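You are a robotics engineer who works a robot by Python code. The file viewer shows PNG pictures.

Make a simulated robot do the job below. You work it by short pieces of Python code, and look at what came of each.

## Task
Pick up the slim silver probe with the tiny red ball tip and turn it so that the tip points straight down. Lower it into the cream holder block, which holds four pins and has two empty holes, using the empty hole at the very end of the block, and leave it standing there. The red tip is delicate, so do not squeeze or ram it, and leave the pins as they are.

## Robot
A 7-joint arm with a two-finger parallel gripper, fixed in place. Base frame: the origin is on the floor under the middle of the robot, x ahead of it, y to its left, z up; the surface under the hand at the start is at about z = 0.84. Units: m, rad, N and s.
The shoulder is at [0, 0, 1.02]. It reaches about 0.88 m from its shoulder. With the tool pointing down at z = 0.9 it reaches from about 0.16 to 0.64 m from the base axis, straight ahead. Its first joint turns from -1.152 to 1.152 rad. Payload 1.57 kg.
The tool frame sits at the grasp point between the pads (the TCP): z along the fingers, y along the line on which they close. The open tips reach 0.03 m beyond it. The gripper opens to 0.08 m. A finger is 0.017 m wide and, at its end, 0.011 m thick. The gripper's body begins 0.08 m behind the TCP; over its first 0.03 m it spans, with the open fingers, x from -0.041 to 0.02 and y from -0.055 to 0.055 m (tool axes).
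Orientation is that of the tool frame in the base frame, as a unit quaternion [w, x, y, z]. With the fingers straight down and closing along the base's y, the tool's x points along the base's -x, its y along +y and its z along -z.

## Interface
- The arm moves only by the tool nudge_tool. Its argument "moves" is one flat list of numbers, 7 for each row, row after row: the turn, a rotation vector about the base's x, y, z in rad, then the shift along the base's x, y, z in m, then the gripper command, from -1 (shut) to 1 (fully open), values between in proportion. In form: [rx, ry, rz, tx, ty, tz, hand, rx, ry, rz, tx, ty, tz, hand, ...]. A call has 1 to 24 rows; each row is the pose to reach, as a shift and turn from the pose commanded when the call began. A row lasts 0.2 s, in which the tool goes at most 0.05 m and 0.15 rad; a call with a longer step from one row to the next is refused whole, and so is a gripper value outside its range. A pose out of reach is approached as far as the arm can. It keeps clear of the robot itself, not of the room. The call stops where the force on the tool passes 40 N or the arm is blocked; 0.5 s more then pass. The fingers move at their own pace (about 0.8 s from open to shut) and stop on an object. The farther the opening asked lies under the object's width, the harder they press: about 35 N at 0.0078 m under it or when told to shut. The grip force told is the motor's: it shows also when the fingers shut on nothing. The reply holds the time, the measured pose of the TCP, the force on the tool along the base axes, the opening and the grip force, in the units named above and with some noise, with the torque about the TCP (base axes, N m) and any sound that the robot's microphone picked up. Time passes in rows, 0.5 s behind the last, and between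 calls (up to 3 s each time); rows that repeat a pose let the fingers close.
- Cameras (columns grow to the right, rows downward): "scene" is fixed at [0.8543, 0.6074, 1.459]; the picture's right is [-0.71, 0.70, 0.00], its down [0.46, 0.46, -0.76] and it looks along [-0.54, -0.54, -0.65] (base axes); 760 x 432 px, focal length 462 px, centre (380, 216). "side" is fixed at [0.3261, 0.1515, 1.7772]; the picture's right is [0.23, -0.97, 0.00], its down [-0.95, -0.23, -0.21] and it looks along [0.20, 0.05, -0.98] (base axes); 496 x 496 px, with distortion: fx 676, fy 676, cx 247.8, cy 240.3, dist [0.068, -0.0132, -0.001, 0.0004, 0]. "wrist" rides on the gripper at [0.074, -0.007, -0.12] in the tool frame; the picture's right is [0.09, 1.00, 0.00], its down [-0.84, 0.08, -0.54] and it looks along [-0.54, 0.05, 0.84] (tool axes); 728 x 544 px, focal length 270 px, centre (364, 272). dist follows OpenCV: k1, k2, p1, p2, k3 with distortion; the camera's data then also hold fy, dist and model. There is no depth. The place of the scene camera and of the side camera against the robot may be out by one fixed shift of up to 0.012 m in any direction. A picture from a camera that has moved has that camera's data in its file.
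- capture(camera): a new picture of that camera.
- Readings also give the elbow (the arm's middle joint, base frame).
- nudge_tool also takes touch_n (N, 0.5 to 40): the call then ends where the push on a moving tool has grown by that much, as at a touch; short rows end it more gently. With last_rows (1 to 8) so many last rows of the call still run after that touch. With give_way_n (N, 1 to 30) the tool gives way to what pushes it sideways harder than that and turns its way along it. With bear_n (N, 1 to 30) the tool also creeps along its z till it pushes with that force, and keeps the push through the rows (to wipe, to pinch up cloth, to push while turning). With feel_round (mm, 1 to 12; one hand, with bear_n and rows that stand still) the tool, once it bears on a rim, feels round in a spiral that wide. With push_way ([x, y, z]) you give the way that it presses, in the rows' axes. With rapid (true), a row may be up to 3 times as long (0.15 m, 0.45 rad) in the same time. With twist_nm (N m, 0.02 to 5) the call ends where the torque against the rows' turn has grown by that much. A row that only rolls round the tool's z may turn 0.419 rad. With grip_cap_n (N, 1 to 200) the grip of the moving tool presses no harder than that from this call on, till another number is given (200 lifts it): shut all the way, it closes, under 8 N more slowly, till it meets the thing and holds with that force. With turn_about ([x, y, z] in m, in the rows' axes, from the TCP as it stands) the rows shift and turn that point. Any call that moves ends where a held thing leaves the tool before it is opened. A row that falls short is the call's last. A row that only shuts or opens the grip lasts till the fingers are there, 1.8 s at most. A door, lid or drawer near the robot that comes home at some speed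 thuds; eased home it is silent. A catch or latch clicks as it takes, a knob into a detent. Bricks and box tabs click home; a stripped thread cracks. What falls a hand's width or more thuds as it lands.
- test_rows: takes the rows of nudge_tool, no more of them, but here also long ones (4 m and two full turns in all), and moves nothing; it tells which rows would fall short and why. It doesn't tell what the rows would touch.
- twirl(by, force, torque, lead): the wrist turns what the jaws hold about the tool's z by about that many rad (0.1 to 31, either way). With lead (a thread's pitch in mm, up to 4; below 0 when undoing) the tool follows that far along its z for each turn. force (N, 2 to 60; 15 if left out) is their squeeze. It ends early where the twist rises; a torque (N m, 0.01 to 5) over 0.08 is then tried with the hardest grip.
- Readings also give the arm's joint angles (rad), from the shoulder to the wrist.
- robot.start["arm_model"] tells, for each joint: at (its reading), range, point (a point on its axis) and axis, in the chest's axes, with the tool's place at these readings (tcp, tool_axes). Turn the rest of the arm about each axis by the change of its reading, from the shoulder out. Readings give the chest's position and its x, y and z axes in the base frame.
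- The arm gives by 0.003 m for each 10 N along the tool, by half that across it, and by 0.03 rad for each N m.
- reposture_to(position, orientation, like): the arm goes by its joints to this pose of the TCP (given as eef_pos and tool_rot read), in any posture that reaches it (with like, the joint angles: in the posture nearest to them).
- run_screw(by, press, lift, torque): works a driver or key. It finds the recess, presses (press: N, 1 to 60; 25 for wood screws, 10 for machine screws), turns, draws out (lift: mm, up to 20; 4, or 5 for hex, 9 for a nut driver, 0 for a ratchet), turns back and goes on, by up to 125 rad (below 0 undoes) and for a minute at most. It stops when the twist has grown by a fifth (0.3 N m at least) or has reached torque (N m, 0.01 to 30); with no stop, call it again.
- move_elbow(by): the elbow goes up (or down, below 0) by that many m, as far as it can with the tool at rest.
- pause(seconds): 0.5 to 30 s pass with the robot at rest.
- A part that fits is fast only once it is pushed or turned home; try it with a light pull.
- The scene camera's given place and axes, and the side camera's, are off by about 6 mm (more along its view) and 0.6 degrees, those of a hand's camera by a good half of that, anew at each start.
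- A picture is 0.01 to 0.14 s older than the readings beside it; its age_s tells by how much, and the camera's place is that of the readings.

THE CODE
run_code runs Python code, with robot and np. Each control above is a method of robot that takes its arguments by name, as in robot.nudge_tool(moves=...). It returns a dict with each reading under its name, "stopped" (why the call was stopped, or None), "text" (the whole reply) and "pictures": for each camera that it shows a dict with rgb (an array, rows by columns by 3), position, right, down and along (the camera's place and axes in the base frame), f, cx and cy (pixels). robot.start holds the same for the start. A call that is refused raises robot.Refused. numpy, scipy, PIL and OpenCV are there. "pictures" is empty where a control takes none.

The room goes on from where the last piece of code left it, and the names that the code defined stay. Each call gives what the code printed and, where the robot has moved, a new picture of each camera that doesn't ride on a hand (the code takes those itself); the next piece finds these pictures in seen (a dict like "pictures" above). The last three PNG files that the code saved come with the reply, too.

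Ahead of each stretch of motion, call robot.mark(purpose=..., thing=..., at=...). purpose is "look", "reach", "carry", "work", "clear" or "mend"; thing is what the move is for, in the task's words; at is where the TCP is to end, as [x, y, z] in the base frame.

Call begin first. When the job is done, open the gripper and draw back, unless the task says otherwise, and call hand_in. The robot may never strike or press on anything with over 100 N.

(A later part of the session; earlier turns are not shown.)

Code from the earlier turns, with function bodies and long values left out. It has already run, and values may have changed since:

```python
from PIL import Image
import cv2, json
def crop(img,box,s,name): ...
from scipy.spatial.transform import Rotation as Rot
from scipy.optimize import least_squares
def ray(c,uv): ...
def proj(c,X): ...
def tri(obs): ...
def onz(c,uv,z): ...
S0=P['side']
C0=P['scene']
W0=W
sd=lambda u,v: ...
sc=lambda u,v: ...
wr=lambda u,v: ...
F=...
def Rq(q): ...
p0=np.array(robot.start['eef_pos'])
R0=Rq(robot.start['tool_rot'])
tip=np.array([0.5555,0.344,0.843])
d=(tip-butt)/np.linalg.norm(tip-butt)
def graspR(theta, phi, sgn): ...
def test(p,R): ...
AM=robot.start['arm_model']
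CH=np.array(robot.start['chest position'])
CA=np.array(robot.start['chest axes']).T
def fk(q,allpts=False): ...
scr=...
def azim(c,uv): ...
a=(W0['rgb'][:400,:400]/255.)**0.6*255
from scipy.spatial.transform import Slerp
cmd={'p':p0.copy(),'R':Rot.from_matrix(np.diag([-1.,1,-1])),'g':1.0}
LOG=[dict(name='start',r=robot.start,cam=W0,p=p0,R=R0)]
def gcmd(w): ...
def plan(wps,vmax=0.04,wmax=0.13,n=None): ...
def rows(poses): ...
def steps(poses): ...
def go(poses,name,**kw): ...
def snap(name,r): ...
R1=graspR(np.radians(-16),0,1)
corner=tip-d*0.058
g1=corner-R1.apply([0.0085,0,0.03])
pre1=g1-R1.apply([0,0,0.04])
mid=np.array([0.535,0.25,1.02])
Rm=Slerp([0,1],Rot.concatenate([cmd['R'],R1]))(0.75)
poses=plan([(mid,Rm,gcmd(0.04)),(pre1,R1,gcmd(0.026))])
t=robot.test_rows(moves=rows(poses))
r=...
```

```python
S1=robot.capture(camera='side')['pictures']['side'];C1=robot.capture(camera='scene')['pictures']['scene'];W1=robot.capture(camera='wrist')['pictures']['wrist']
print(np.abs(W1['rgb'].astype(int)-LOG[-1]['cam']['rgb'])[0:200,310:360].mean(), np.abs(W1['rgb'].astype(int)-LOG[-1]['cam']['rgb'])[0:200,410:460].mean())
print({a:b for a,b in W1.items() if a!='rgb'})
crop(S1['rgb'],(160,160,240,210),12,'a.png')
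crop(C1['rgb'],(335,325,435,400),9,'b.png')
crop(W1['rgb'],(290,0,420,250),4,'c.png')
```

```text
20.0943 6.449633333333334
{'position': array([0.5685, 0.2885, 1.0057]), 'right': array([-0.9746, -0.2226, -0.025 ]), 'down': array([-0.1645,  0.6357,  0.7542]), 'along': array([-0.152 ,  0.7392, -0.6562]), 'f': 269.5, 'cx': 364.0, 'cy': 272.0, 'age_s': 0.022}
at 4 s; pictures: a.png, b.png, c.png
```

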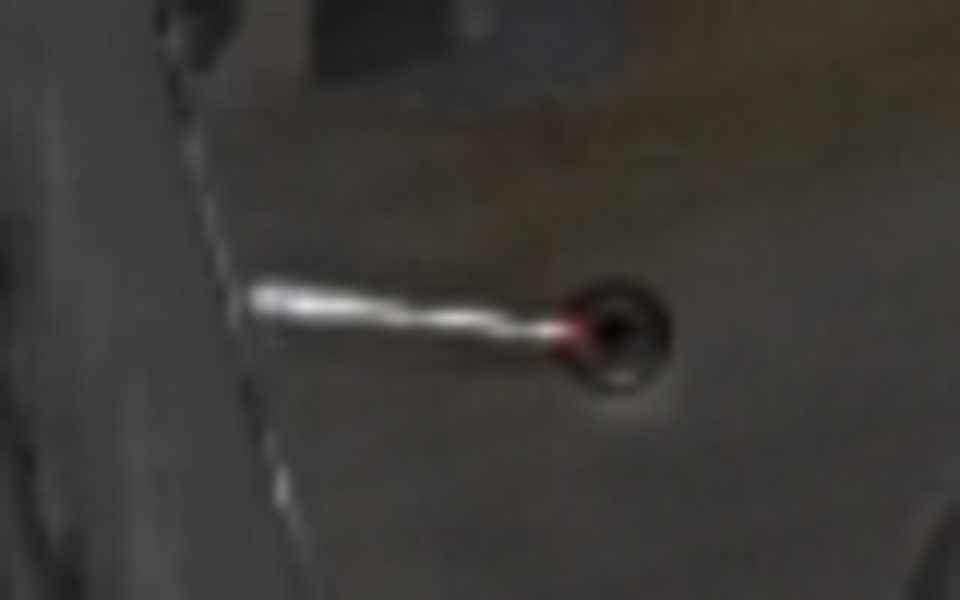

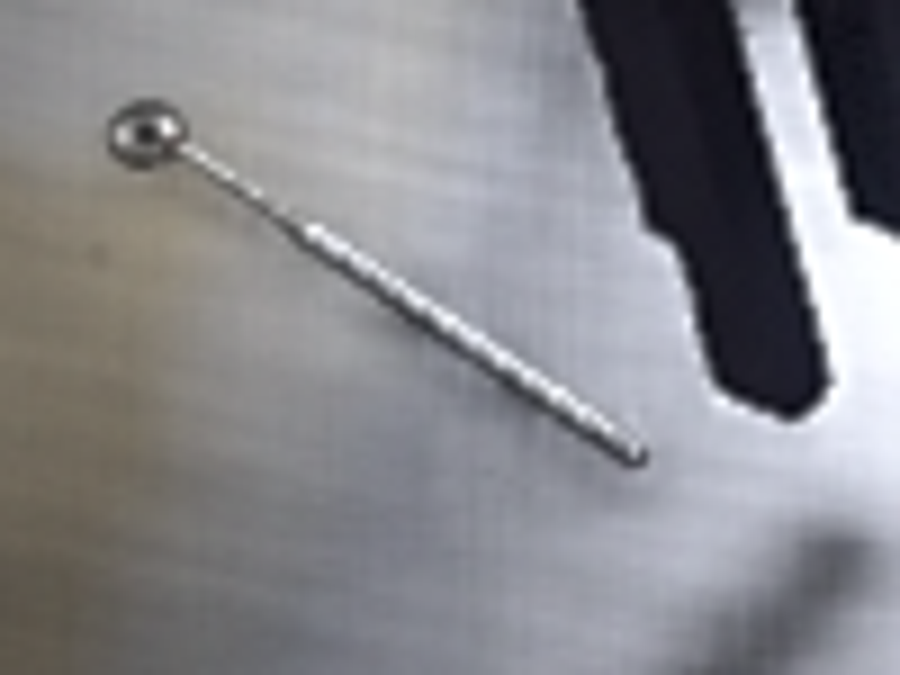

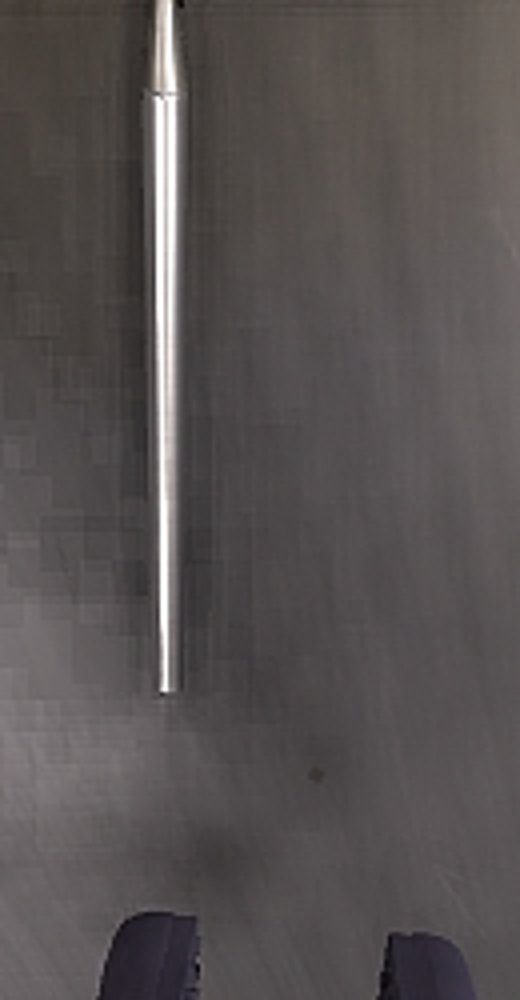

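```python
W2=robot.capture(camera='wrist')['pictures']['wrist']
ims=[LOG[-1]['cam']['rgb'],W1['rgb'],W2['rgb']]
Image.fromarray(np.hstack([i[0:250,300:400] for i in ims])).resize((1200,1000),Image.BICUBIC).save('a.png')
print(LOG[-1]['cam']['position'],W1['position'],W2['position'])
print(LOG[-1]['cam']['along'],W1['along'],W2['along'])
sd=lambda u,v:(160+u/12,160+v/12); sc=lambda u,v:(335+u/9,325+v/9); wr=lambda u,v:(290+u/4,v/4)
print('butt',tri([(C1,sc(641,461)),(W1,wr(168,692))]),onz(W1,wr(168,692),0.843))
print('shoulder',tri([(C1,sc(306,233)),(W1,wr(164,93))]),onz(W1,wr(164,93),0.843))
print('tip',tri([(C1,sc(172,146)),(S1,sd(574,331))]))
```

```text
[0.5685 0.2886 1.0057] [0.5685 0.2885 1.0057] [0.5685 0.2885 1.0057]
[-0.1522  0.7391 -0.6562] [-0.152   0.7392 -0.6562] [-0.152   0.7392 -0.6562]
butt (array([0.5734, 0.3796, 0.8456]), array([0.0009, 0.0009])) [0.5727 0.3816 0.843 ]
shoulder (array([0.5828, 0.31  , 0.8441]), array([0.0001, 0.0001])) [0.5829 0.3102 0.843 ]
tip (array([0.5846, 0.2745, 0.8346]), array([0.0021, 0.0021]))
at 4 s; pictures: a.png
```

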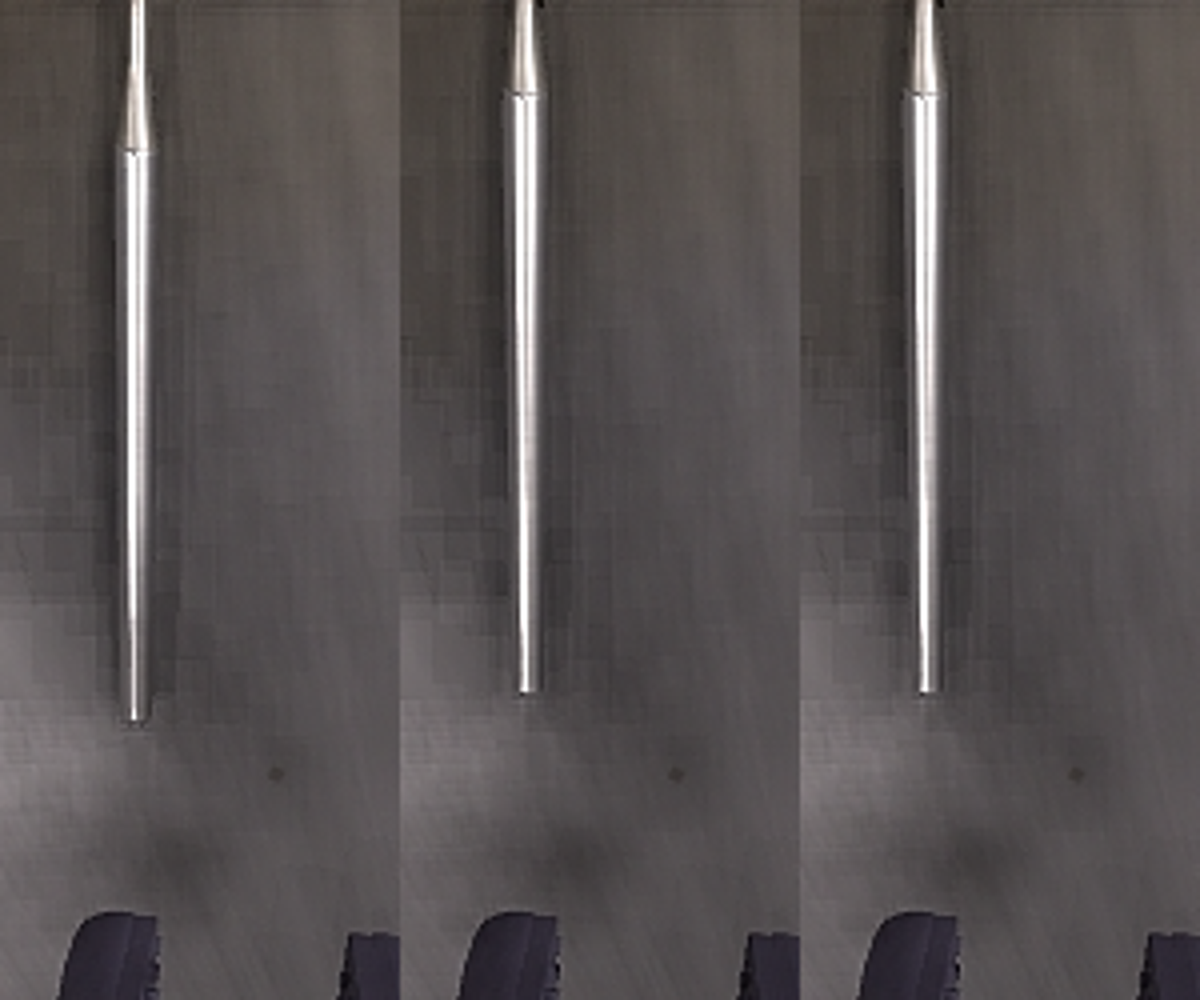

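```python
LOG[-1]['cam']=W2
for L in LOG:
    c=L['cam'];Ri=L['R'].inv();w=L['r']['gripper_width']
    print(L['name'],Ri.apply(c['position']-L['p']),Ri.apply(c['right']),Ri.apply(c['down']),Ri.apply(c['along']))
    for y in (-1,1):
        print([proj(c,L['p']+L['R'].apply([x,y*w/2,0.03])) for x in (0.0085,-0.0085)])
    pf,Rf=fk(L['r']['joint angles']);print('fk',pf-L['p'],(Rf*Ri).as_rotvec())
crop(W2['rgb'],(305,215,425,295),8,'a.png')
a=(W2['rgb'][215:295,305:425]/255.)**0.5*255
Image.fromarray(a.astype(np.uint8)).resize((960,640),Image.BICUBIC).save('a.png')
g=W2['rgb'].astype(float).mean(2)
for v in (5,15,30,60,100,140,168): print(v,g[v,322:342].astype(int))
print((Rq(r['tool_rot'])*R1.inv()).as_rotvec())
```

```text
start [ 0.0755 -0.0057 -0.121 ] [ 0.0933  0.9957 -0.0001] [-0.8383  0.0785 -0.5396] [-0.5371  0.0505  0.8419]
[array([296.4001, 225.1816]), array([297.5137, 250.2228])]
[array([428.04  , 236.5749]), array([422.239 , 260.4393])]
fk [-0.0004  0.0004  0.0004] [-0.0001  0.0025  0.0004]
pre1 [ 0.0731 -0.0067 -0.1213] [0.0894 0.996  0.0001] [-0.8377  0.0752 -0.5409] [-0.5387  0.0483  0.8412]
[array([344.0166, 225.1107]), array([342.6922, 250.0755])]
[array([386.9761, 228.7022]), array([383.3765, 253.294 ])]
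fk [ 0.0006 -0.0002  0.0004] [-0.0016  0.0027 -0.0031]
5 [ 56  55  54  54  48  57  69 187 182 233 255 103  79  59  65  65  67  65  64  69]
15 [ 51  53  52  49  47  71 112 218 168 243 255 188 113  80  65  65  67  64  62  62]
30 [ 52  54  49  66  87  88 132 255 255 201 255 255 138 101  78  55  69  63  61  66]
60 [ 50  51  51  46  82  88  80 255 255 196 255 236 128  90  67  70  71  67  65  66]
100 [ 59  50  52  47  57  87  75 162 255 196 223 174 107  78  64  69  75  69  67  65]
140 [ 63  65  58  60  69  70  82  93 255 253 143 131  88  63  54  52  50  57  55  55]
168 [ 82  83  81  83  89  85  79  75 151 255 118 115  79  51  71  69  65  70  67  69]
[0.0051 0.0009 0.0048]
at 4 s; pictures: a.png
```

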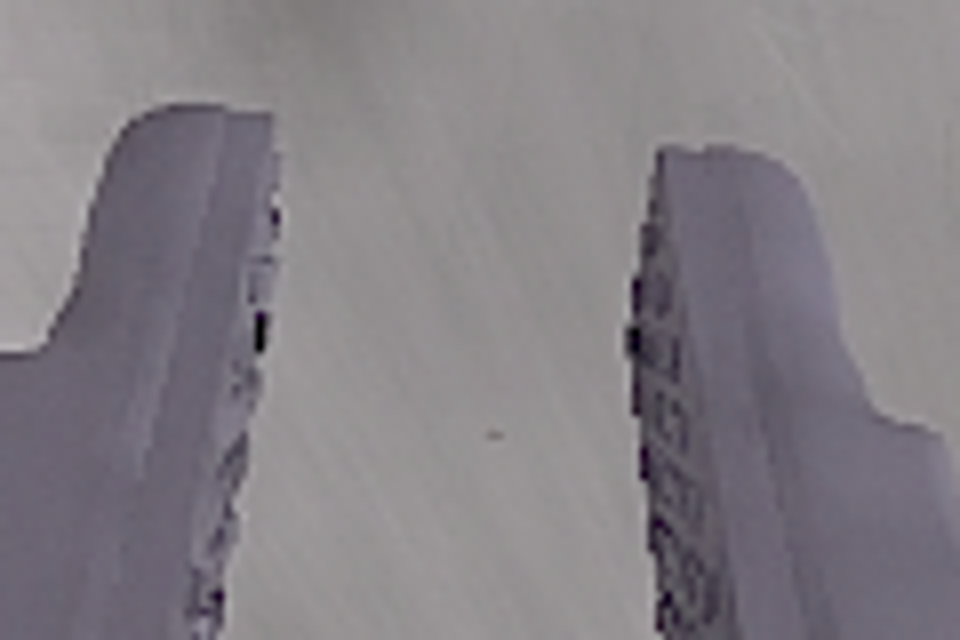

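```python
def camR(c): return Rot.from_matrix(np.c_[c['right'],c['down'],c['along']])
for L,(pc,Rc) in zip(LOG,[(p0,Rot.from_matrix(np.diag([-1.,1,-1]))),(pre1,R1)]):
    c=L['cam'];pf,Rf=fk(L['r']['joint angles'])
    for nm,(p,R) in dict(fk=(pf,Rf),cmd=(pc,Rc),eef=(L['p'],L['R'])).items():
        print(L['name'],nm,p,R.inv().apply(c['position']-p),(R.inv()*camR(c)).as_rotvec())
pf,Rf=fk(AM['at']);print(pf,Rf.inv().apply(W0['position']-pf),(Rf.inv()*camR(W0)).as_rotvec())
print(robot.capture(camera='wrist')['text'])
print(r['joint angles'],r['eef_pos'],r['tool_rot'])
```

```text
start fk [ 0.5051 -0.0093  1.1152] [ 0.0753 -0.0061 -0.1203] [-0.4632 -0.422   1.4341]
start cmd [ 0.5055 -0.0097  1.1148] [ 0.0757 -0.0057 -0.1208] [-0.4629 -0.4216  1.4337]
start eef [ 0.5055 -0.0097  1.1148] [ 0.0755 -0.0057 -0.121 ] [-0.4614 -0.42    1.4341]
pre1 fk [0.548  0.3906 0.9102] [ 0.0731 -0.0062 -0.1207] [-0.4618 -0.4236  1.4333]
pre1 cmd [0.5492 0.3905 0.9106] [ 0.0734 -0.0055 -0.1199] [-0.4675 -0.4242  1.4327]
pre1 eef [0.5474 0.3908 0.9098] [ 0.0731 -0.0067 -0.1213] [-0.4619 -0.4224  1.4376]
[ 0.5052 -0.0095  1.1152] [ 0.0754 -0.0059 -0.1204] [-0.4627 -0.4217  1.4345]
taken
[-0.534, 1.262, -0.14, 0.578, 0.269, 1.34, -1.22] [0.5474, 0.3908, 0.9098] [-0.093, 0.747, -0.65, -0.107]
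at 4 s; pictures: none, as the robot has not moved
```

```python
from PIL import ImageDraw
def sheet(items,name,h=12,s=8,cols=6):
    n=len(items);rws=(n+cols-1)//cols;T=2*h*s
    out=Image.new('RGB',(cols*(T+4),rws*(T+4)))
    for i,(lab,img,uv) in enumerate(items):
        M=np.array([[1/s,0,uv[0]-h+0.5/s-0.5],[0,1/s,uv[1]-h+0.5/s-0.5]])
        t=cv2.warpAffine(img,M,(T,T),flags=cv2.INTER_CUBIC|cv2.WARP_INVERSE_MAP).astype(float)
        lo,hi=np.percentile(t,0.5),np.percentile(t,99.5);t=np.clip((t-lo)/(hi-lo+1e-6),0,1)**0.8*255
        im=Image.fromarray(t.astype(np.uint8));D=ImageDraw.Draw(im)
        c=T/2
        for a,b in ((-14,-4),(4,14)):
            D.line([c+a,c,c+b,c],fill=(0,255,0));D.line([c,c+a,c,c+b],fill=(0,255,0))
        D.text((2,2),lab,fill=(255,255,0))
        out.paste(im,((i%cols)*(T+4),(i//cols)*(T+4)))
    out.save(name)
CAM={'S':S0,'C':C0,'W0':W0,'W1':W2}
OBS={}
for k,(a,b,c) in list(scr.items())+[(k,F[k]) for k in ('h1','h2','cA','cB','cC','p1t','p4t')]:
    OBS[k]={n:np.array(u,float) for n,u in (('S',a),('C',b),('W0',c)) if u is not None}
OBS['s9']['W1']=np.array([233.5,312.])
OBS['s10']={'S':np.array([155.5,64]),'W0':np.array([568,320.]),'W1':np.array([25.,144.5])}
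OBS['s11']={'S':np.array([77.5,274]),'C':np.array([496,335.]),'W1':np.array([503.,262.5])}
OBS['pl']={'W0':np.array([605,161.]),'W1':np.array([683.,15.5])}
items=[(k+' '+n,CAM[n]['rgb'],u) for k,o in OBS.items() for n,u in o.items()]
sheet(items[:30],'a.png');sheet(items[30:],'b.png')
```

```text
at 4 s; pictures: a.png, b.png
```

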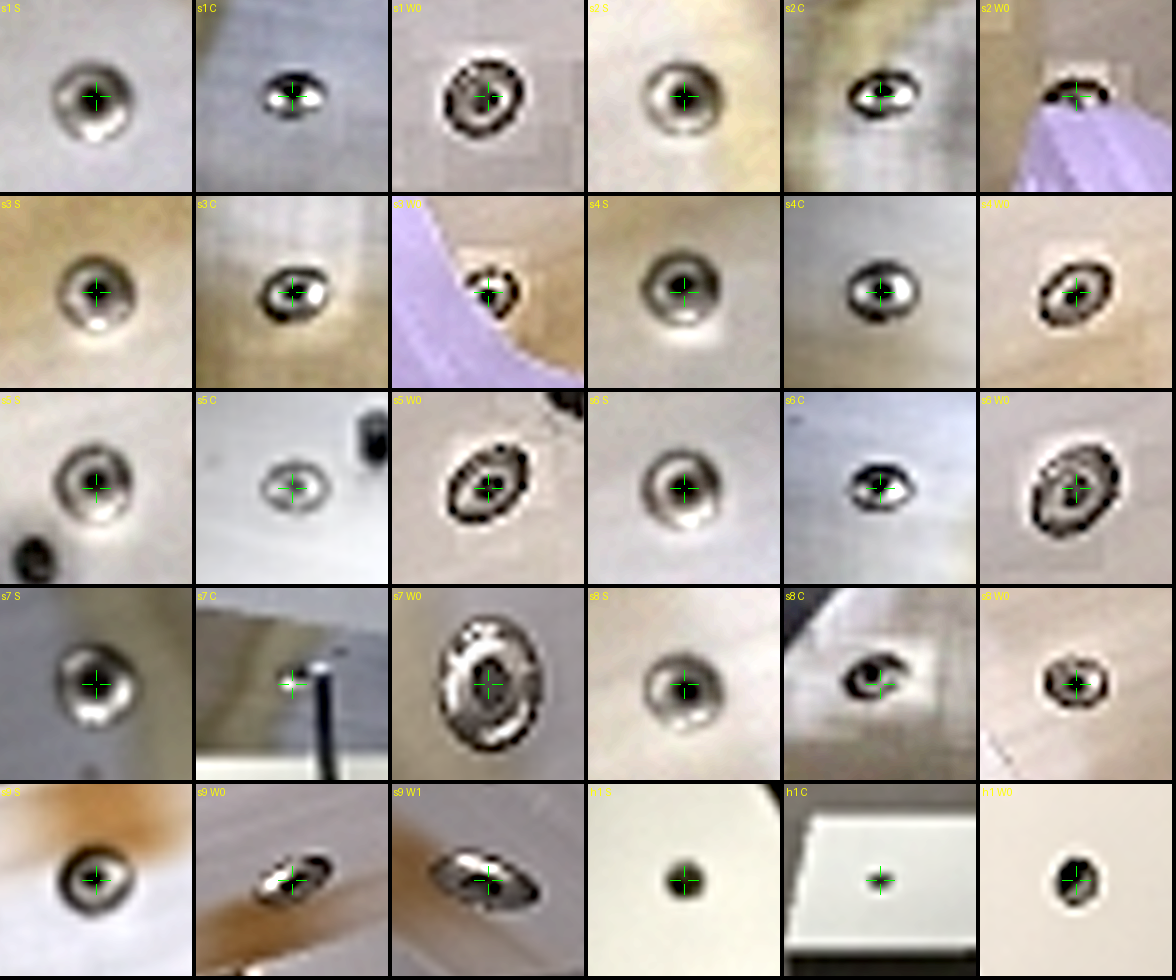

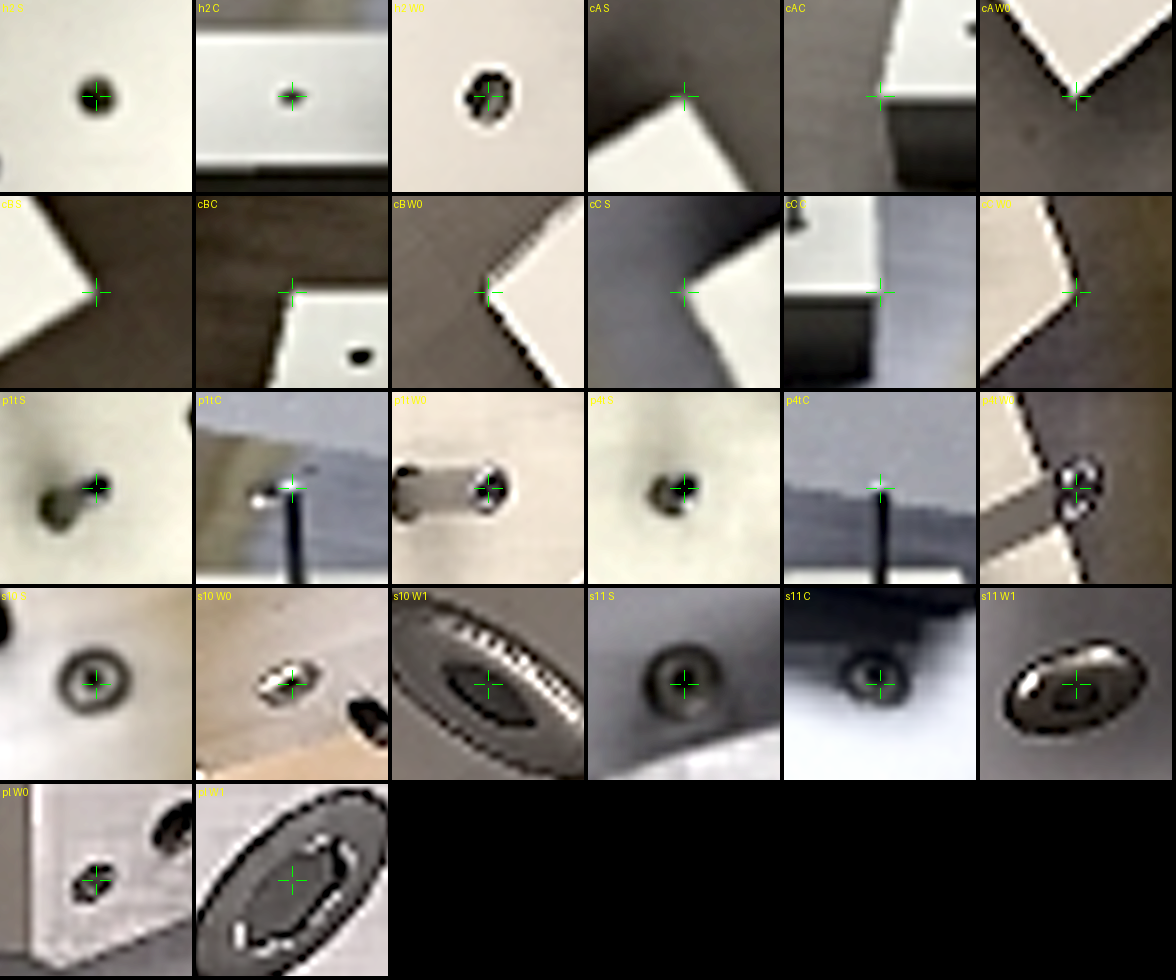

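```python
corr={'s1':{'S':(-.4,.6),'C':(.4,-.2),'W0':(-.5,.25)},'s2':{'S':(0,.25),'C':(.5,-.25)},'s3':{'S':(.1,.1),'C':(.25,.4)},'s4':{'S':(-.4,-.4),'C':(.25,0),'W0':(0,.1)},
's5':{'S':(-.25,-.5),'C':(.5,-.1),'W0':(0,-.4)},'s6':{'S':(-.25,.1),'C':(.25,0),'W0':(0,.25)},'s7':{'S':(0,.1),'W0':(.25,0)},'s8':{'S':(0,1),'C':(-.4,-.9),'W0':(0,-.25)},
's9':{'S':(-.1,0),'W0':(.25,.1),'W1':(-.25,0)},'s10':{'S':(-.25,-.4),'W0':(-.5,-.1),'W1':(0,.75)},'s11':{'S':(0,-.25),'C':(-.5,-.6),'W1':(-.1,.5)},'pl':{'W0':(-.25,.4),'W1':(.25,1.2)}}
for k,o in corr.items(): OBS[k]={n:OBS[k][n]+np.array(v) for n,v in o.items()}
TOOL={'W0':fk(AM['at']),'W1':fk(LOG[1]['r']['joint angles'])}
# finger pad corners: (view, side, width, uv)
FING=[('W0',-1,0.0801,(292,225.8)),('W0',1,0.0801,(433.8,237.3)),('W1',-1,0.026,(339.1,229.3)),('W1',1,0.026,(387.2,233.3))]
def adj(c,x,shift=np.zeros(3)):
    Rc=camR(c);R2=(Rc*Rot.from_rotvec(x[3:6])).as_matrix()
    o=dict(c);o['position']=c['position']+Rc.apply(x[:3])+shift;o['right'],o['down'],o['along']=R2.T
    return o
EXTRA=[]
def ba(verbose=True,ztab=None):
    keys=list(OBS)
    X0=[tri([(CAM[n],u) for n,u in OBS[k].items()])[0] for k in keys]
    # base-fixed shift between camera data and arm readings
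    A=[];b=[]
    for n,(p,R) in TOOL.items():
        A.append(np.c_[R.as_matrix(),np.eye(3)]);b.append(CAM[n]['position']-p)
    A.append(np.c_[np.eye(3),np.zeros((3,3))]*0.7);b.append(np.array([0.074,-0.007,-0.12])*0.7)
    sol=np.linalg.lstsq(np.vstack(A),np.concatenate(b),rcond=None)[0];delta=sol[3:]
    def cams(x): return {n:(adj(c,x[0:6],-delta) if n[0]=='W' else adj(c,x[6:12]) if n[0]=='S' else adj(c,x[12:18])) for n,c in CAM.items()}
    NP=24
    def res(x,lab=False):
        cs=cams(x);X=x[NP:].reshape(-1,3);out=[];labs=[]
        for k,Xi in zip(keys,X):
            for n,u in OBS[k].items():
                e=proj(cs[n],Xi)-u;out+=list(e/0.35);labs.append((k,n,e))
            if k[0]=='s' : out.append((Xi[2]-x[18]-0.0007)/0.0005)
            if k[0]=='t' : out.append((Xi[2]-x[18])/0.0002)
            if k[0] in 'hc': out.append((Xi[2]-x[19])/0.0001)
        for n,sg,w,u in FING:
            p,R=TOOL[n];e=proj(cs[n],p+R.apply([0.0085+x[20],sg*(w/2+x[21]),0.03+x[22]]))-u;out+=list(e/0.7);labs.append(('fing',n,e))
        out+=list(x[0:3]/[0.003,0.003,0.005])+list(x[3:6]/0.005)+list(x[6:9]/0.01)+list(x[9:12]/0.01)+list(x[12:15]/0.01)+list(x[15:18]/0.01)
        out+=[x[20]/0.001,(x[21]-0.001)/0.001,(x[22]+0.001)/0.0015,x[23],(x[18]-0.84)/0.01]
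        if ztab: out.append((x[18]-ztab)/0.0005)
        return labs if lab else np.array(out)
    x0=np.r_[np.zeros(18),0.84,0.87,0,0.001,0,0,np.ravel(X0)]
    s=least_squares(res,x0,loss='soft_l1',x_scale='jac')
    cov=np.linalg.inv(s.jac.T@s.jac);sg=np.sqrt(np.diag(cov))
    x=s.x;PT=dict(zip(keys,x[NP:].reshape(-1,3)))
    if verbose:
        print('delta',delta,sol[:3],'cost',s.cost,len(s.fun)-len(x));print('wrist',x[:6],sg[:6]);print('side',x[6:12]);print('scene',x[12:18]);print('zt,zb,f',x[18:23],sg[18:23])
        for k,n,e in res(x,True):
            if np.linalg.norm(e)>0.7: print('  res',k,n,e)
        i=keys.index('h1');print('h1',PT['h1'],sg[NP+3*i:NP+3*i+3])
    return x,cams(x),PT,delta
x,CS,PT,delta=ba()
zt=x[18]
b1=onz(CS['W1'],wr(168,690),zt+0.0045);sh1=onz(CS['W1'],wr(164,93),zt+0.0048)
print(b1,sh1,np.linalg.norm(b1-sh1))
t1=tri([(CS['C'],sc(172,146)),(CS['S'],(160+574/12,160+331/12))]);print(t1,np.linalg.norm(t1[0]-b1))
for k in ('tip','butt'): print(k,tri([(CS[n],u) for n,u in zip(('S','C','W0'),F[k])]))
```

```text
delta [-0.001   0.001   0.0007] [ 0.0743 -0.007  -0.12  ] cost 8.828343279370213 72
wrist [ 0.0018 -0.0007  0.0055  0.0026 -0.0045  0.003 ] [0.0005 0.0012 0.0018 0.0021 0.0026 0.0023]
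side [-0.0088 -0.001  -0.005   0.0023  0.0001 -0.0022]
scene [ 0.0089  0.0038  0.006   0.0034 -0.008   0.0061]
zt,zb,f [ 0.8417  0.872  -0.0004  0.001  -0.0013] [0.0022 0.0024 0.0009 0.0005 0.0015]
  res fing W1 [ 0.7399 -0.2641]
  res fing W1 [ 0.743  -0.2459]
h1 [0.4655 0.0167 0.872 ] [0.0009 0.0005 0.0024]
[0.5717 0.3784 0.8462] [0.581  0.3109 0.8465] 0.06812502712609796
(array([0.585 , 0.2819, 0.8433]), array([0.0001, 0.0001])) 0.09738795035703796
tip (array([0.5565, 0.3471, 0.8443]), array([0.0001, 0.0002, 0.0002]))
butt (array([0.5433, 0.4449, 0.8458]), array([0.0002, 0.0006, 0.0007]))
at 4 s; pictures: none, as the robot has not moved
```

```python
tip=np.array([0.585,0.2815,zt+0.0025]);butt=np.array([b1[0],b1[1],zt+0.0025]);d=(sh1-b1);d[2]=0;d/=np.linalg.norm(d)
R1=graspR(np.radians(-15),0,1)
corner=butt+d*0.041; corner[2]=zt
g1=corner-R1.apply([0.0085,0,0.03])
print(d,g1,np.linalg.norm(g1-R1.apply([0,0,0.221])-CH))
poses=plan([(g1+[-0.003,0.004,0.024],R1,gcmd(0.026)),(g1+[0,0,0.007],R1,gcmd(0.026))],vmax=0.02)
print(len(poses),steps(poses),[round(float(np.linalg.norm(p-R.apply([0,0,0.221])-CH)),3) for p,R,_ in poses])
t=robot.test_rows(moves=rows(poses));print(t['text'])
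if 'every row' in t['text']:
    robot.mark(purpose='reach',thing='silver probe',at=[float(v) for v in g1])
    r=go(poses,'low1')
```

```text
[ 0.1351 -0.9908  0.    ] [0.5772 0.3382 0.8729] 0.6519646993909735
6 (np.float64(0.017800034385529274), 0.00611146975339566) [0.655, 0.654, 0.654, 0.654, 0.653, 0.653]
every row is in reach
time_s: 5.8
eef_pos: [0.5753, 0.3377, 0.8791]
tool_rot: [-0.087, 0.747, -0.651, -0.099]
ft_force: [0.7, 0.6, -0.3]
wrist_torque: [-0.01, 0.03, 0.01]
gripper_width: 0.026
grasp_force: 0.1
joint angles: [-0.449, 1.264, -0.103, 0.616, 0.262, 1.292, -1.321]
elbow: [0.3223, 0.1543, 1.1217]
joints allow a turn about the tool's z of: [4.189, -1.571]
chest position: [0.0005, 0.0001, 1.0209]
chest axes: [[1.0, 0.0, 0.0], [0.0, 1.0, 0.0], [0.0, 0.0, 1.0]]
at 6 s; pictures: scene, side, w.png
```

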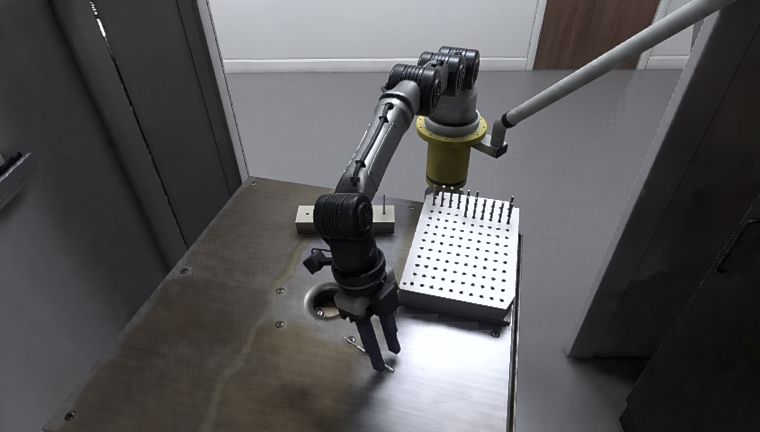

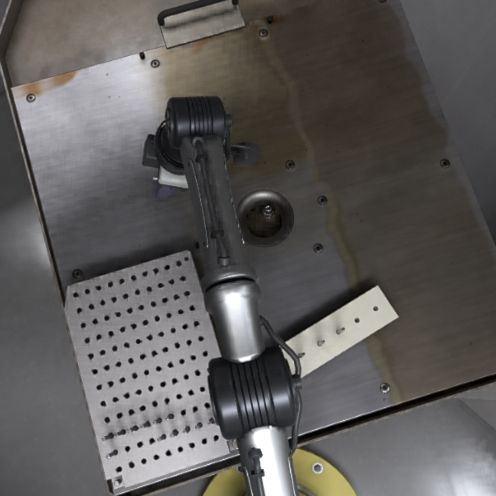

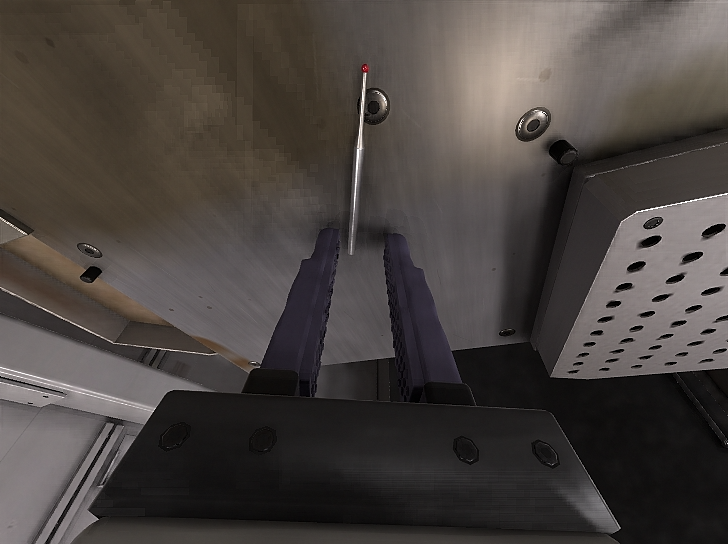

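```python
Wa=LOG[-1]['cam'];Wb=robot.capture(camera='wrist')['pictures']['wrist']
import time
time.sleep(1.0)
Wc=robot.capture(camera='wrist')['pictures']['wrist']
Image.fromarray(np.hstack([i['rgb'][50:280,315:415] for i in (Wa,Wb,Wc)])).resize((1200,920),Image.BICUBIC).save('a.png')
def red(c,box):
    x0,y0,x1,y1=box;a=c['rgb'][y0:y1,x0:x1].astype(float);m=a[...,0]-(a[...,1]+a[...,2])/2
    w=np.clip(m-0.45*m.max(),0,None);yy,xx=np.mgrid[y0:y1,x0:x1]
    return np.array([(w*xx).sum()/w.sum()+.5,(w*yy).sum()/w.sum()+.5])
for c in (Wa,Wb,Wc): print(red(c,(330,20,400,100)),c['position'],c['age_s'])
```

```text
[365.5897  68.7217] [0.5964 0.2383 0.977 ] 0.031
[365.5719  68.7283] [0.5964 0.2383 0.977 ] 0.031
[365.5331  68.7277] [0.5964 0.2383 0.977 ] 0.031
at 6 s; pictures: a.png
```

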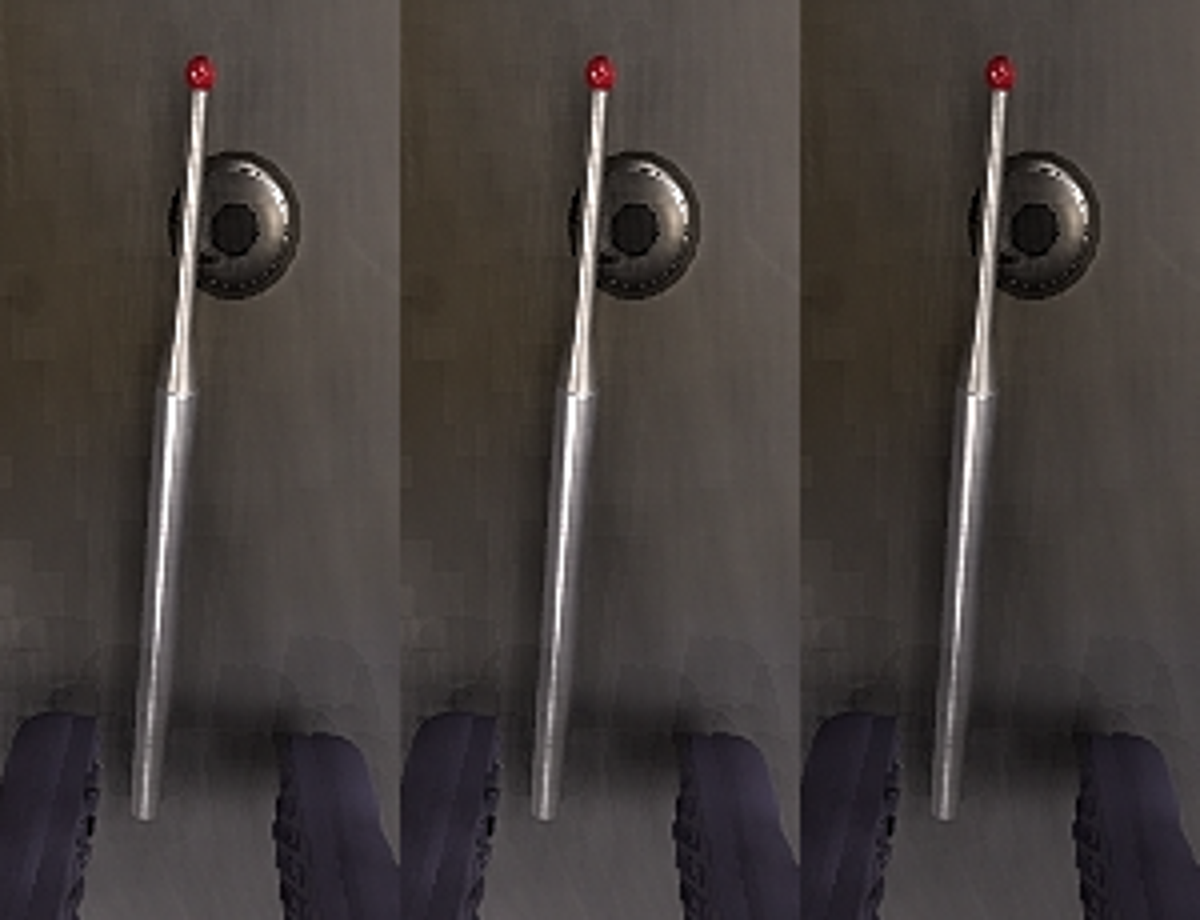

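```python
CAM['W2']=Wb;TOOL['W2']=fk(LOG[-1]['r']['joint angles'])
new={'s4':(373.3,106.3),'s5':(533.5,124),'s10':(89.5,250),'s11':(507,332),'pl':(653.5,222.5)}
sheet([(k,Wb['rgb'],u) for k,u in new.items()]+[('ball',Wb['rgb'],(365.3,68.5))],'a.png',h=24,s=8,cols=3)
for k,u in new.items(): print(k,u,proj(adj(Wb,x[:6],-delta),PT[k]))
```

```text
s4 (373.3, 106.3) [373.5669 106.9858]
s5 (533.5, 124) [533.0643 125.103 ]
s10 (89.5, 250) [ 88.2522 250.6568]
s11 (507, 332) [507.0394 332.4299]
pl (653.5, 222.5) [653.5389 223.6791]
at 6 s; pictures: a.png
```

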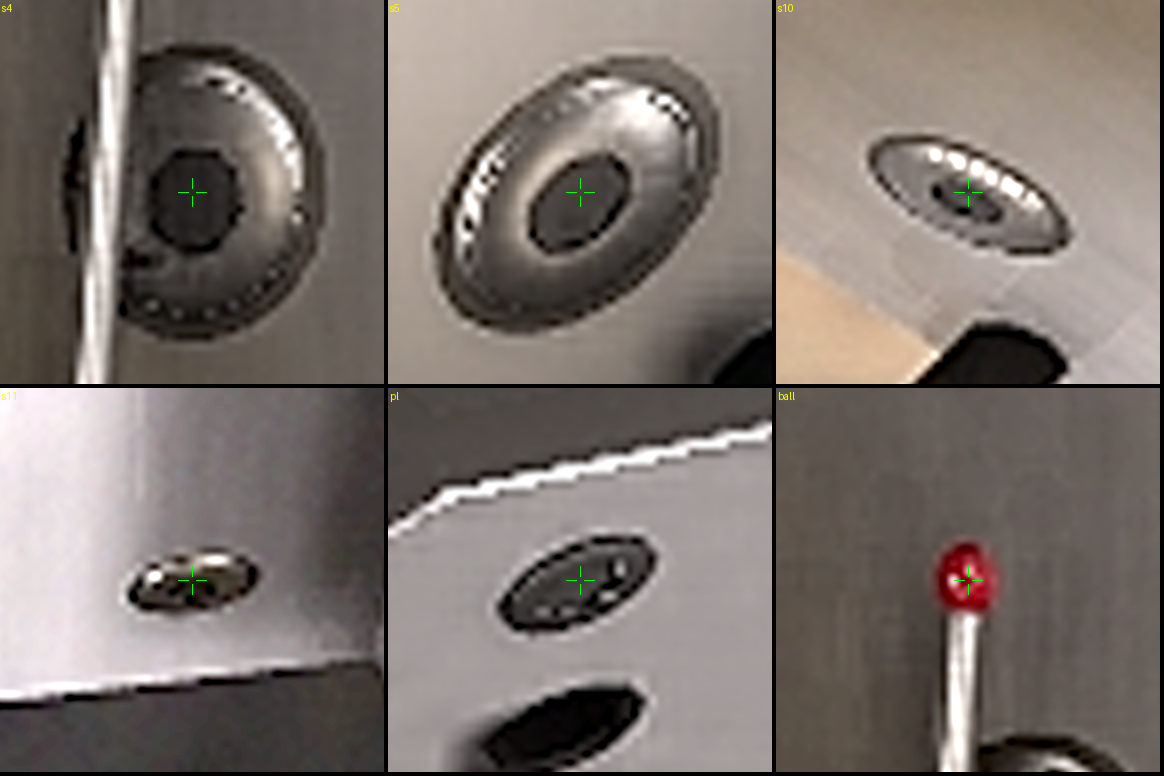

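```python
for k,u in {'s4':(373.4,106.7),'s5':(533.1,124.4),'s10':(89.6,250.4),'s11':(507.1,332.2),'pl':(653.2,223.0)}.items(): OBS[k]['W2']=np.array(u)
x,CS,PT,delta=ba();zt=x[18]
c=CS['W2']
ball=onz(c,(365.2,68.5),zt+0.0024);sh=onz(c,(315+178/4,50+394/4),zt+0.0048);bt=onz(c,(315+144/4,50+821/4),zt+0.0048)
print(ball,sh,bt,np.linalg.norm((ball-bt)[:2]),np.linalg.norm((sh-bt)[:2]))
pf,Rf=TOOL['W2'];print('fk',pf,'cmd',cmd['p'],(Rf*cmd['R'].inv()).as_rotvec())
print([Rf.inv().apply(v-pf) for v in (ball,sh,bt)])
g=Wb['rgb'].astype(float).mean(2)
for v in (120,152,170,200,245): print(v,g[v,344:372].astype(int), 'mm/px',1000*((onz(c,(358,v),zt+.0024)-c['position'])@c['along'])/c['f'])
```

```text
delta [-0.0007  0.0012  0.0009] [ 0.0744 -0.0071 -0.12  ] cost 11.270800051997986 82
wrist [ 0.0016 -0.0008  0.0058  0.002  -0.004   0.0024] [0.0004 0.0012 0.0014 0.0015 0.0018 0.0013]
side [-0.0081 -0.0007 -0.0051  0.0024 -0.0006 -0.003 ]
scene [ 0.009   0.0041  0.0059  0.0034 -0.0081  0.0054]
zt,zb,f [ 0.8411  0.8714 -0.0002  0.0009 -0.001 ] [0.0019 0.002  0.0008 0.0004 0.0014]
  res s10 W2 [-1.0865  0.1037]
h1 [0.4655 0.0165 0.8714] [0.0006 0.0005 0.002 ]
[0.5923 0.2647 0.8435] [0.5882 0.294  0.8459] [0.5792 0.3624 0.8459] 0.0986431939082766 0.06900665258883416
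fk [0.5753 0.3384 0.8793] cmd [0.5772 0.3382 0.8799] [0.0023 0.0017 0.001 ]
[array([ 0.0821, -0.0068,  0.0149]), array([ 0.0529, -0.0067,  0.0203]), array([-0.0137, -0.0072,  0.0383])]
120 [ 55  57  55  56  55  60  57  55  59  52  50  49  51  50  35  36 255 159 189  99   0  25  11  33  72  12  25  21] mm/px 0.4364418907843381
152 [ 51  52  52  51  49  43  39  39  36  42  73  68 108 255 255 170 189 146  99  83  62  60  63  61  59  61  59  64] mm/px 0.4747433954164498
170 [ 52  49  47  44  44  42  37  30  48  81  78 101 255 210 136 128  98  76  61  56  53  54  57  57  60  62  63  64] mm/px 0.49939565264748037
200 [ 53  47  46  43  42  37  42  82  78  94 255 151 108 101  79  68  53  56  56  54  55  51  61  58  58  59  63  59] mm/px 0.5467112729064759
245 [ 44  51  47  34  94  76  92 191  94  79  70  55  58  55  55  53  52  48  53  52  52  58  57  49  50  50  50  51] mm/px 0.6372807449232103
at 6 s; pictures: none, as the robot has not moved
```

```python
d=ball-bt;d[2]=0;d/=np.linalg.norm(d)
R1=graspR(np.radians(-15),0,1)
corner=bt+d*0.040; corner[2]=zt
g1=corner-R1.apply([0.0085,0,0.03])
off=cmd['p']-pf
tg=g1+off
print(d,g1,tg,np.linalg.norm(tg-R1.apply([0,0,0.221])-CH))
st=cmd['p'].copy()
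poses=[]
for f,dz in ((0.2,0.0068),(0.45,0.0062),(0.7,0.0054),(0.9,0.0045),(1,0.0036)):
    p=st+(tg-st)*f;p[2]=tg[2]+dz;poses.append((p,R1,cmd['g']))
for k in range(1,11): poses.append((tg+[0,0,0.0036-0.0008*k],R1,cmd['g']))
t=robot.test_rows(moves=rows(poses));print(t['text'])
if 'every row' in t['text']:
    robot.mark(purpose='reach',thing='silver probe',at=[float(v) for v in g1])
    r=go(poses,'touch1',touch_n=3)
    pf,Rf=fk(r['joint angles']);print(pf,pf+Rf.apply([0.0085,0,0.03]),LOG[-1]['cam']['position'])
```

```text
[ 0.1326 -0.9912  0.    ] [0.5844 0.3232 0.8722] [0.5863 0.323  0.8728] 0.6536858290801147
every row is in reach
time_s: 9.2
eef_pos: [0.5856, 0.3226, 0.8723]
tool_rot: [-0.087, 0.747, -0.652, -0.097]
ft_force: [-0.3, -0.1, 0.7]
wrist_torque: [-0.02, 0.04, 0.0]
gripper_width: 0.026
grasp_force: 0.5
joint angles: [-0.421, 1.288, -0.103, 0.588, 0.262, 1.302, -1.349]
elbow: [0.3263, 0.1487, 1.1143]
joints allow a turn about the tool's z of: [4.189, -1.571]
chest position: [0.0005, 0.0001, 1.0209]
chest axes: [[1.0, 0.0, 0.0], [0.0, 1.0, 0.0], [0.0, 0.0, 1.0]]
stopped in row 15: the force on the tool changed by as much as was asked; the commanded pose now lies on the row's line, as far along as the tool got
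[0.5855 0.3228 0.8718] [0.5856 0.3224 0.8406] [0.6051 0.2222 0.9692]
at 9 s; pictures: scene, side, w.png
```

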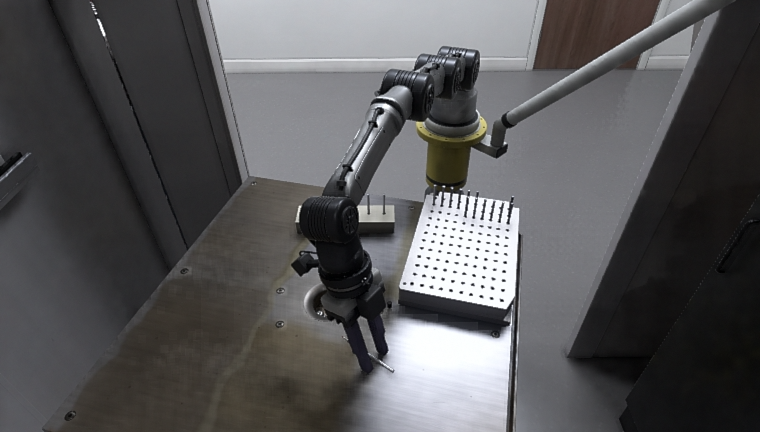

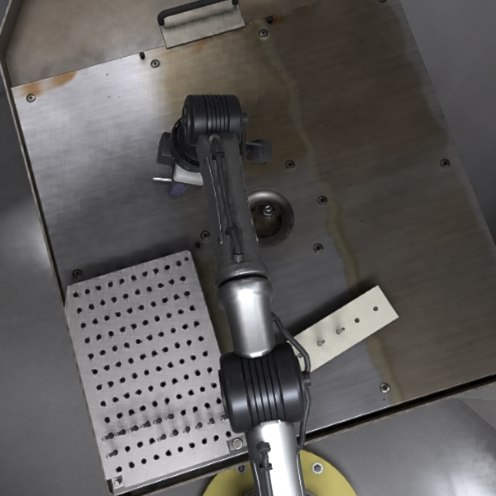

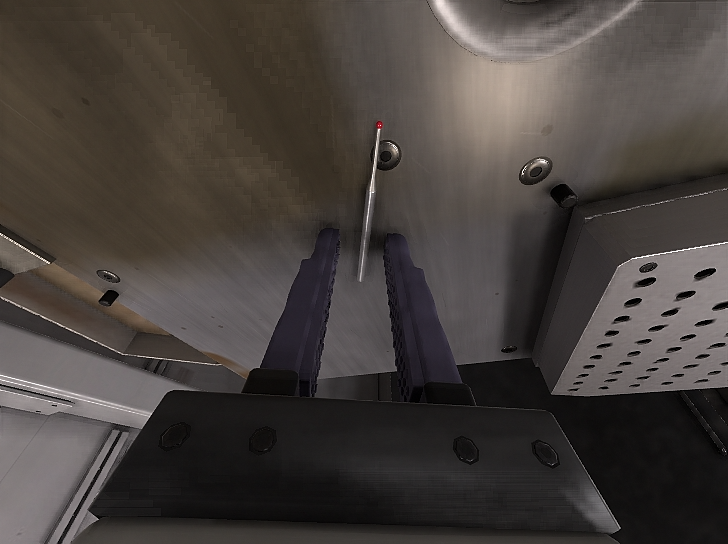

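```python
cmd['p']=np.array([tg[0],tg[1],0.8722]);cmd['R']=R1
poses=[(cmd['p']+[0,0,0.0002],R1,gcmd(w)) for w in (0.016,0.008,0.0018,0.0018)]
r=go(poses,'grip1')
pf,Rf=fk(r['joint angles']);print(pf,pf+Rf.apply([0.0085,0,0.03]),LOG[-1]['cam']['position'])
crop(LOG[-1]['cam']['rgb'],(315,110,425,300),5,'a.png')
```

```text
time_s: 11.3
eef_pos: [0.5856, 0.3227, 0.8724]
tool_rot: [-0.087, 0.747, -0.652, -0.097]
ft_force: [-0.6, -0.2, 1.4]
mean force: [-0.12, 0.08, 0.25]
wrist_torque: [-0.03, 0.0, 0.0]
gripper_width: 0.0044
grasp_force: 6.8
joint angles: [-0.421, 1.288, -0.103, 0.59, 0.262, 1.3, -1.349]
elbow: [0.3263, 0.1487, 1.1143]
joints allow a turn about the tool's z of: [4.189, -1.571]
chest position: [0.0005, 0.0001, 1.0209]
chest axes: [[1.0, 0.0, 0.0], [0.0, 1.0, 0.0], [0.0, 0.0, 1.0]]
[0.5855 0.3227 0.8712] [0.5856 0.3223 0.84  ] [0.605  0.2222 0.9692]
at 11 s; pictures: scene, side, w.png, a.png
```

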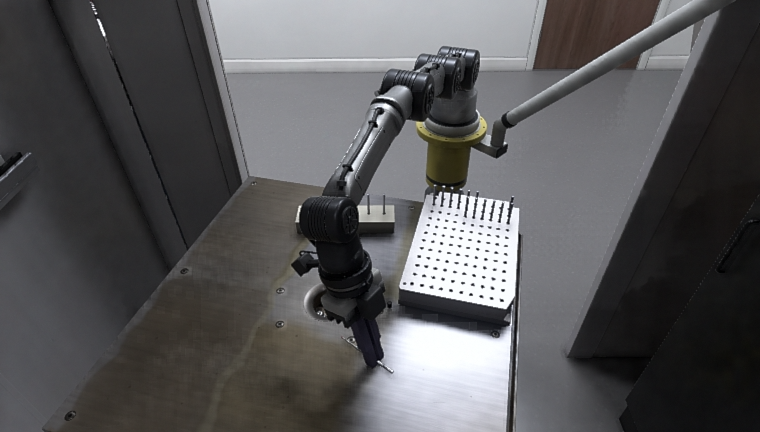

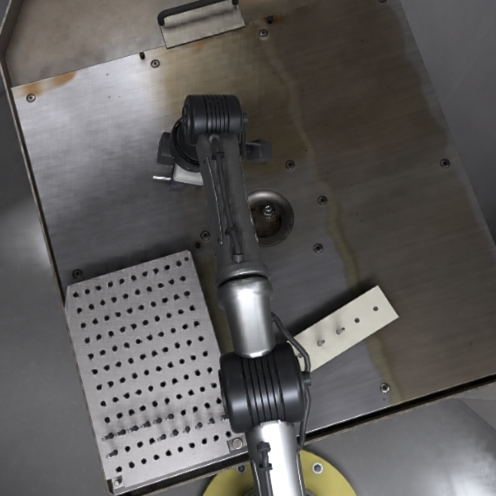

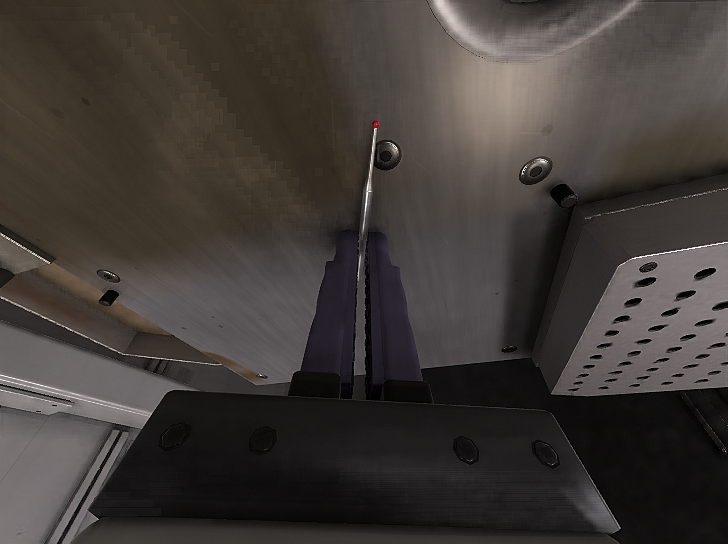

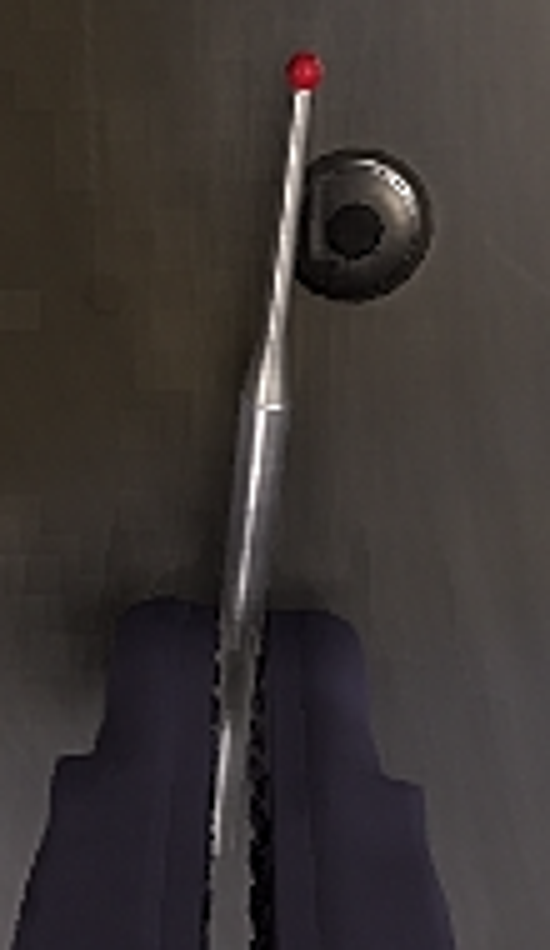

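```python
def GR(dv,theta):
    dv=np.array([dv[0],dv[1],0.]);dv/=np.linalg.norm(dv);dn=np.array([0,0,-1.])
    z=dn*np.cos(theta)+dv*np.sin(theta);xx=dv*np.cos(theta)-dn*np.sin(theta)
    return Rot.from_matrix(np.c_[xx,np.cross(z,xx),z])
def FR(az,theta):
    h=np.array([np.cos(az),np.sin(az),0]);dv=np.array([0,0,-1.])
    z=h*np.cos(theta)+dv*np.sin(theta);xx=dv*np.cos(theta)-h*np.sin(theta)
    return Rot.from_matrix(np.c_[xx,np.cross(z,xx),z])
H=PT['h1'].copy()
d2=np.array([-0.2,-0.98,0]);d2/=np.linalg.norm(d2)
c2=np.array([0.565,0.035,0.8408])
Rl=GR(d2,np.radians(-15));pl_=c2-Rl.apply([0.0085,0,0.03])
for thd in (20,25):
  th=np.radians(thd);R2=GR(d2,th);p2=c2-d2*0.028-R2.apply([-0.0085,0,0.03])
  ballT=R2.inv().apply(c2+d2*0.0586+[0,0,0.0024]-p2)
  for az in (45,55,65):
    RF=FR(np.radians(az),th)
    ph=H+[0,0,0.02]-RF.apply(ballT);pe=H+[0,0,-0.028]-RF.apply(ballT)
    Rm=Slerp([0,1],Rot.concatenate([R2,RF]))(0.5)
    poses=[(cmd['p']+[-0.005,-0.02,0.025],R1,0),(pl_,Rl,0),(p2,R2,0),(p2+[0,0,0.03],R2,0),((p2+ph)/2+[0,0,0.05],Rm,0),(ph,RF,0),(pe,RF,0),(pe-RF.apply([0,0,0.04])+[0,0,0.03],RF,0)]
    print(thd,az,robot.test_rows(moves=rows(poses))['text'],'cam',pe+RF.apply([0.074,0,-0.12]),'wrist',pe-RF.apply([0,0,0.221]))
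a=(seen['scene']['rgb'][190:390,270:430]/255.)**0.55*255
Image.fromarray(a.astype(np.uint8)).resize((800,1000),Image.BICUBIC).save('a.png')
```

```text
20 45 every row is in reach cam [ 0.3476 -0.1014  0.9037] wrist [ 0.2984 -0.1507  1.0078]
20 55 every row is in reach cam [ 0.3699 -0.1201  0.9037] wrist [ 0.33   -0.1771  1.0078]
20 65 every row is in reach cam [ 0.3951 -0.1347  0.9037] wrist [ 0.3656 -0.1977  1.0078]
25 45 every row is in reach cam [ 0.3465 -0.1026  0.9186] wrist [ 0.3038 -0.1452  1.0283]
25 55 every row is in reach cam [ 0.3689 -0.1215  0.9186] wrist [ 0.3344 -0.1708  1.0283]
25 65 every row is in reach cam [ 0.3944 -0.1362  0.9186] wrist [ 0.3689 -0.1908  1.0283]
at 11 s; pictures: scene, side, a.png
```

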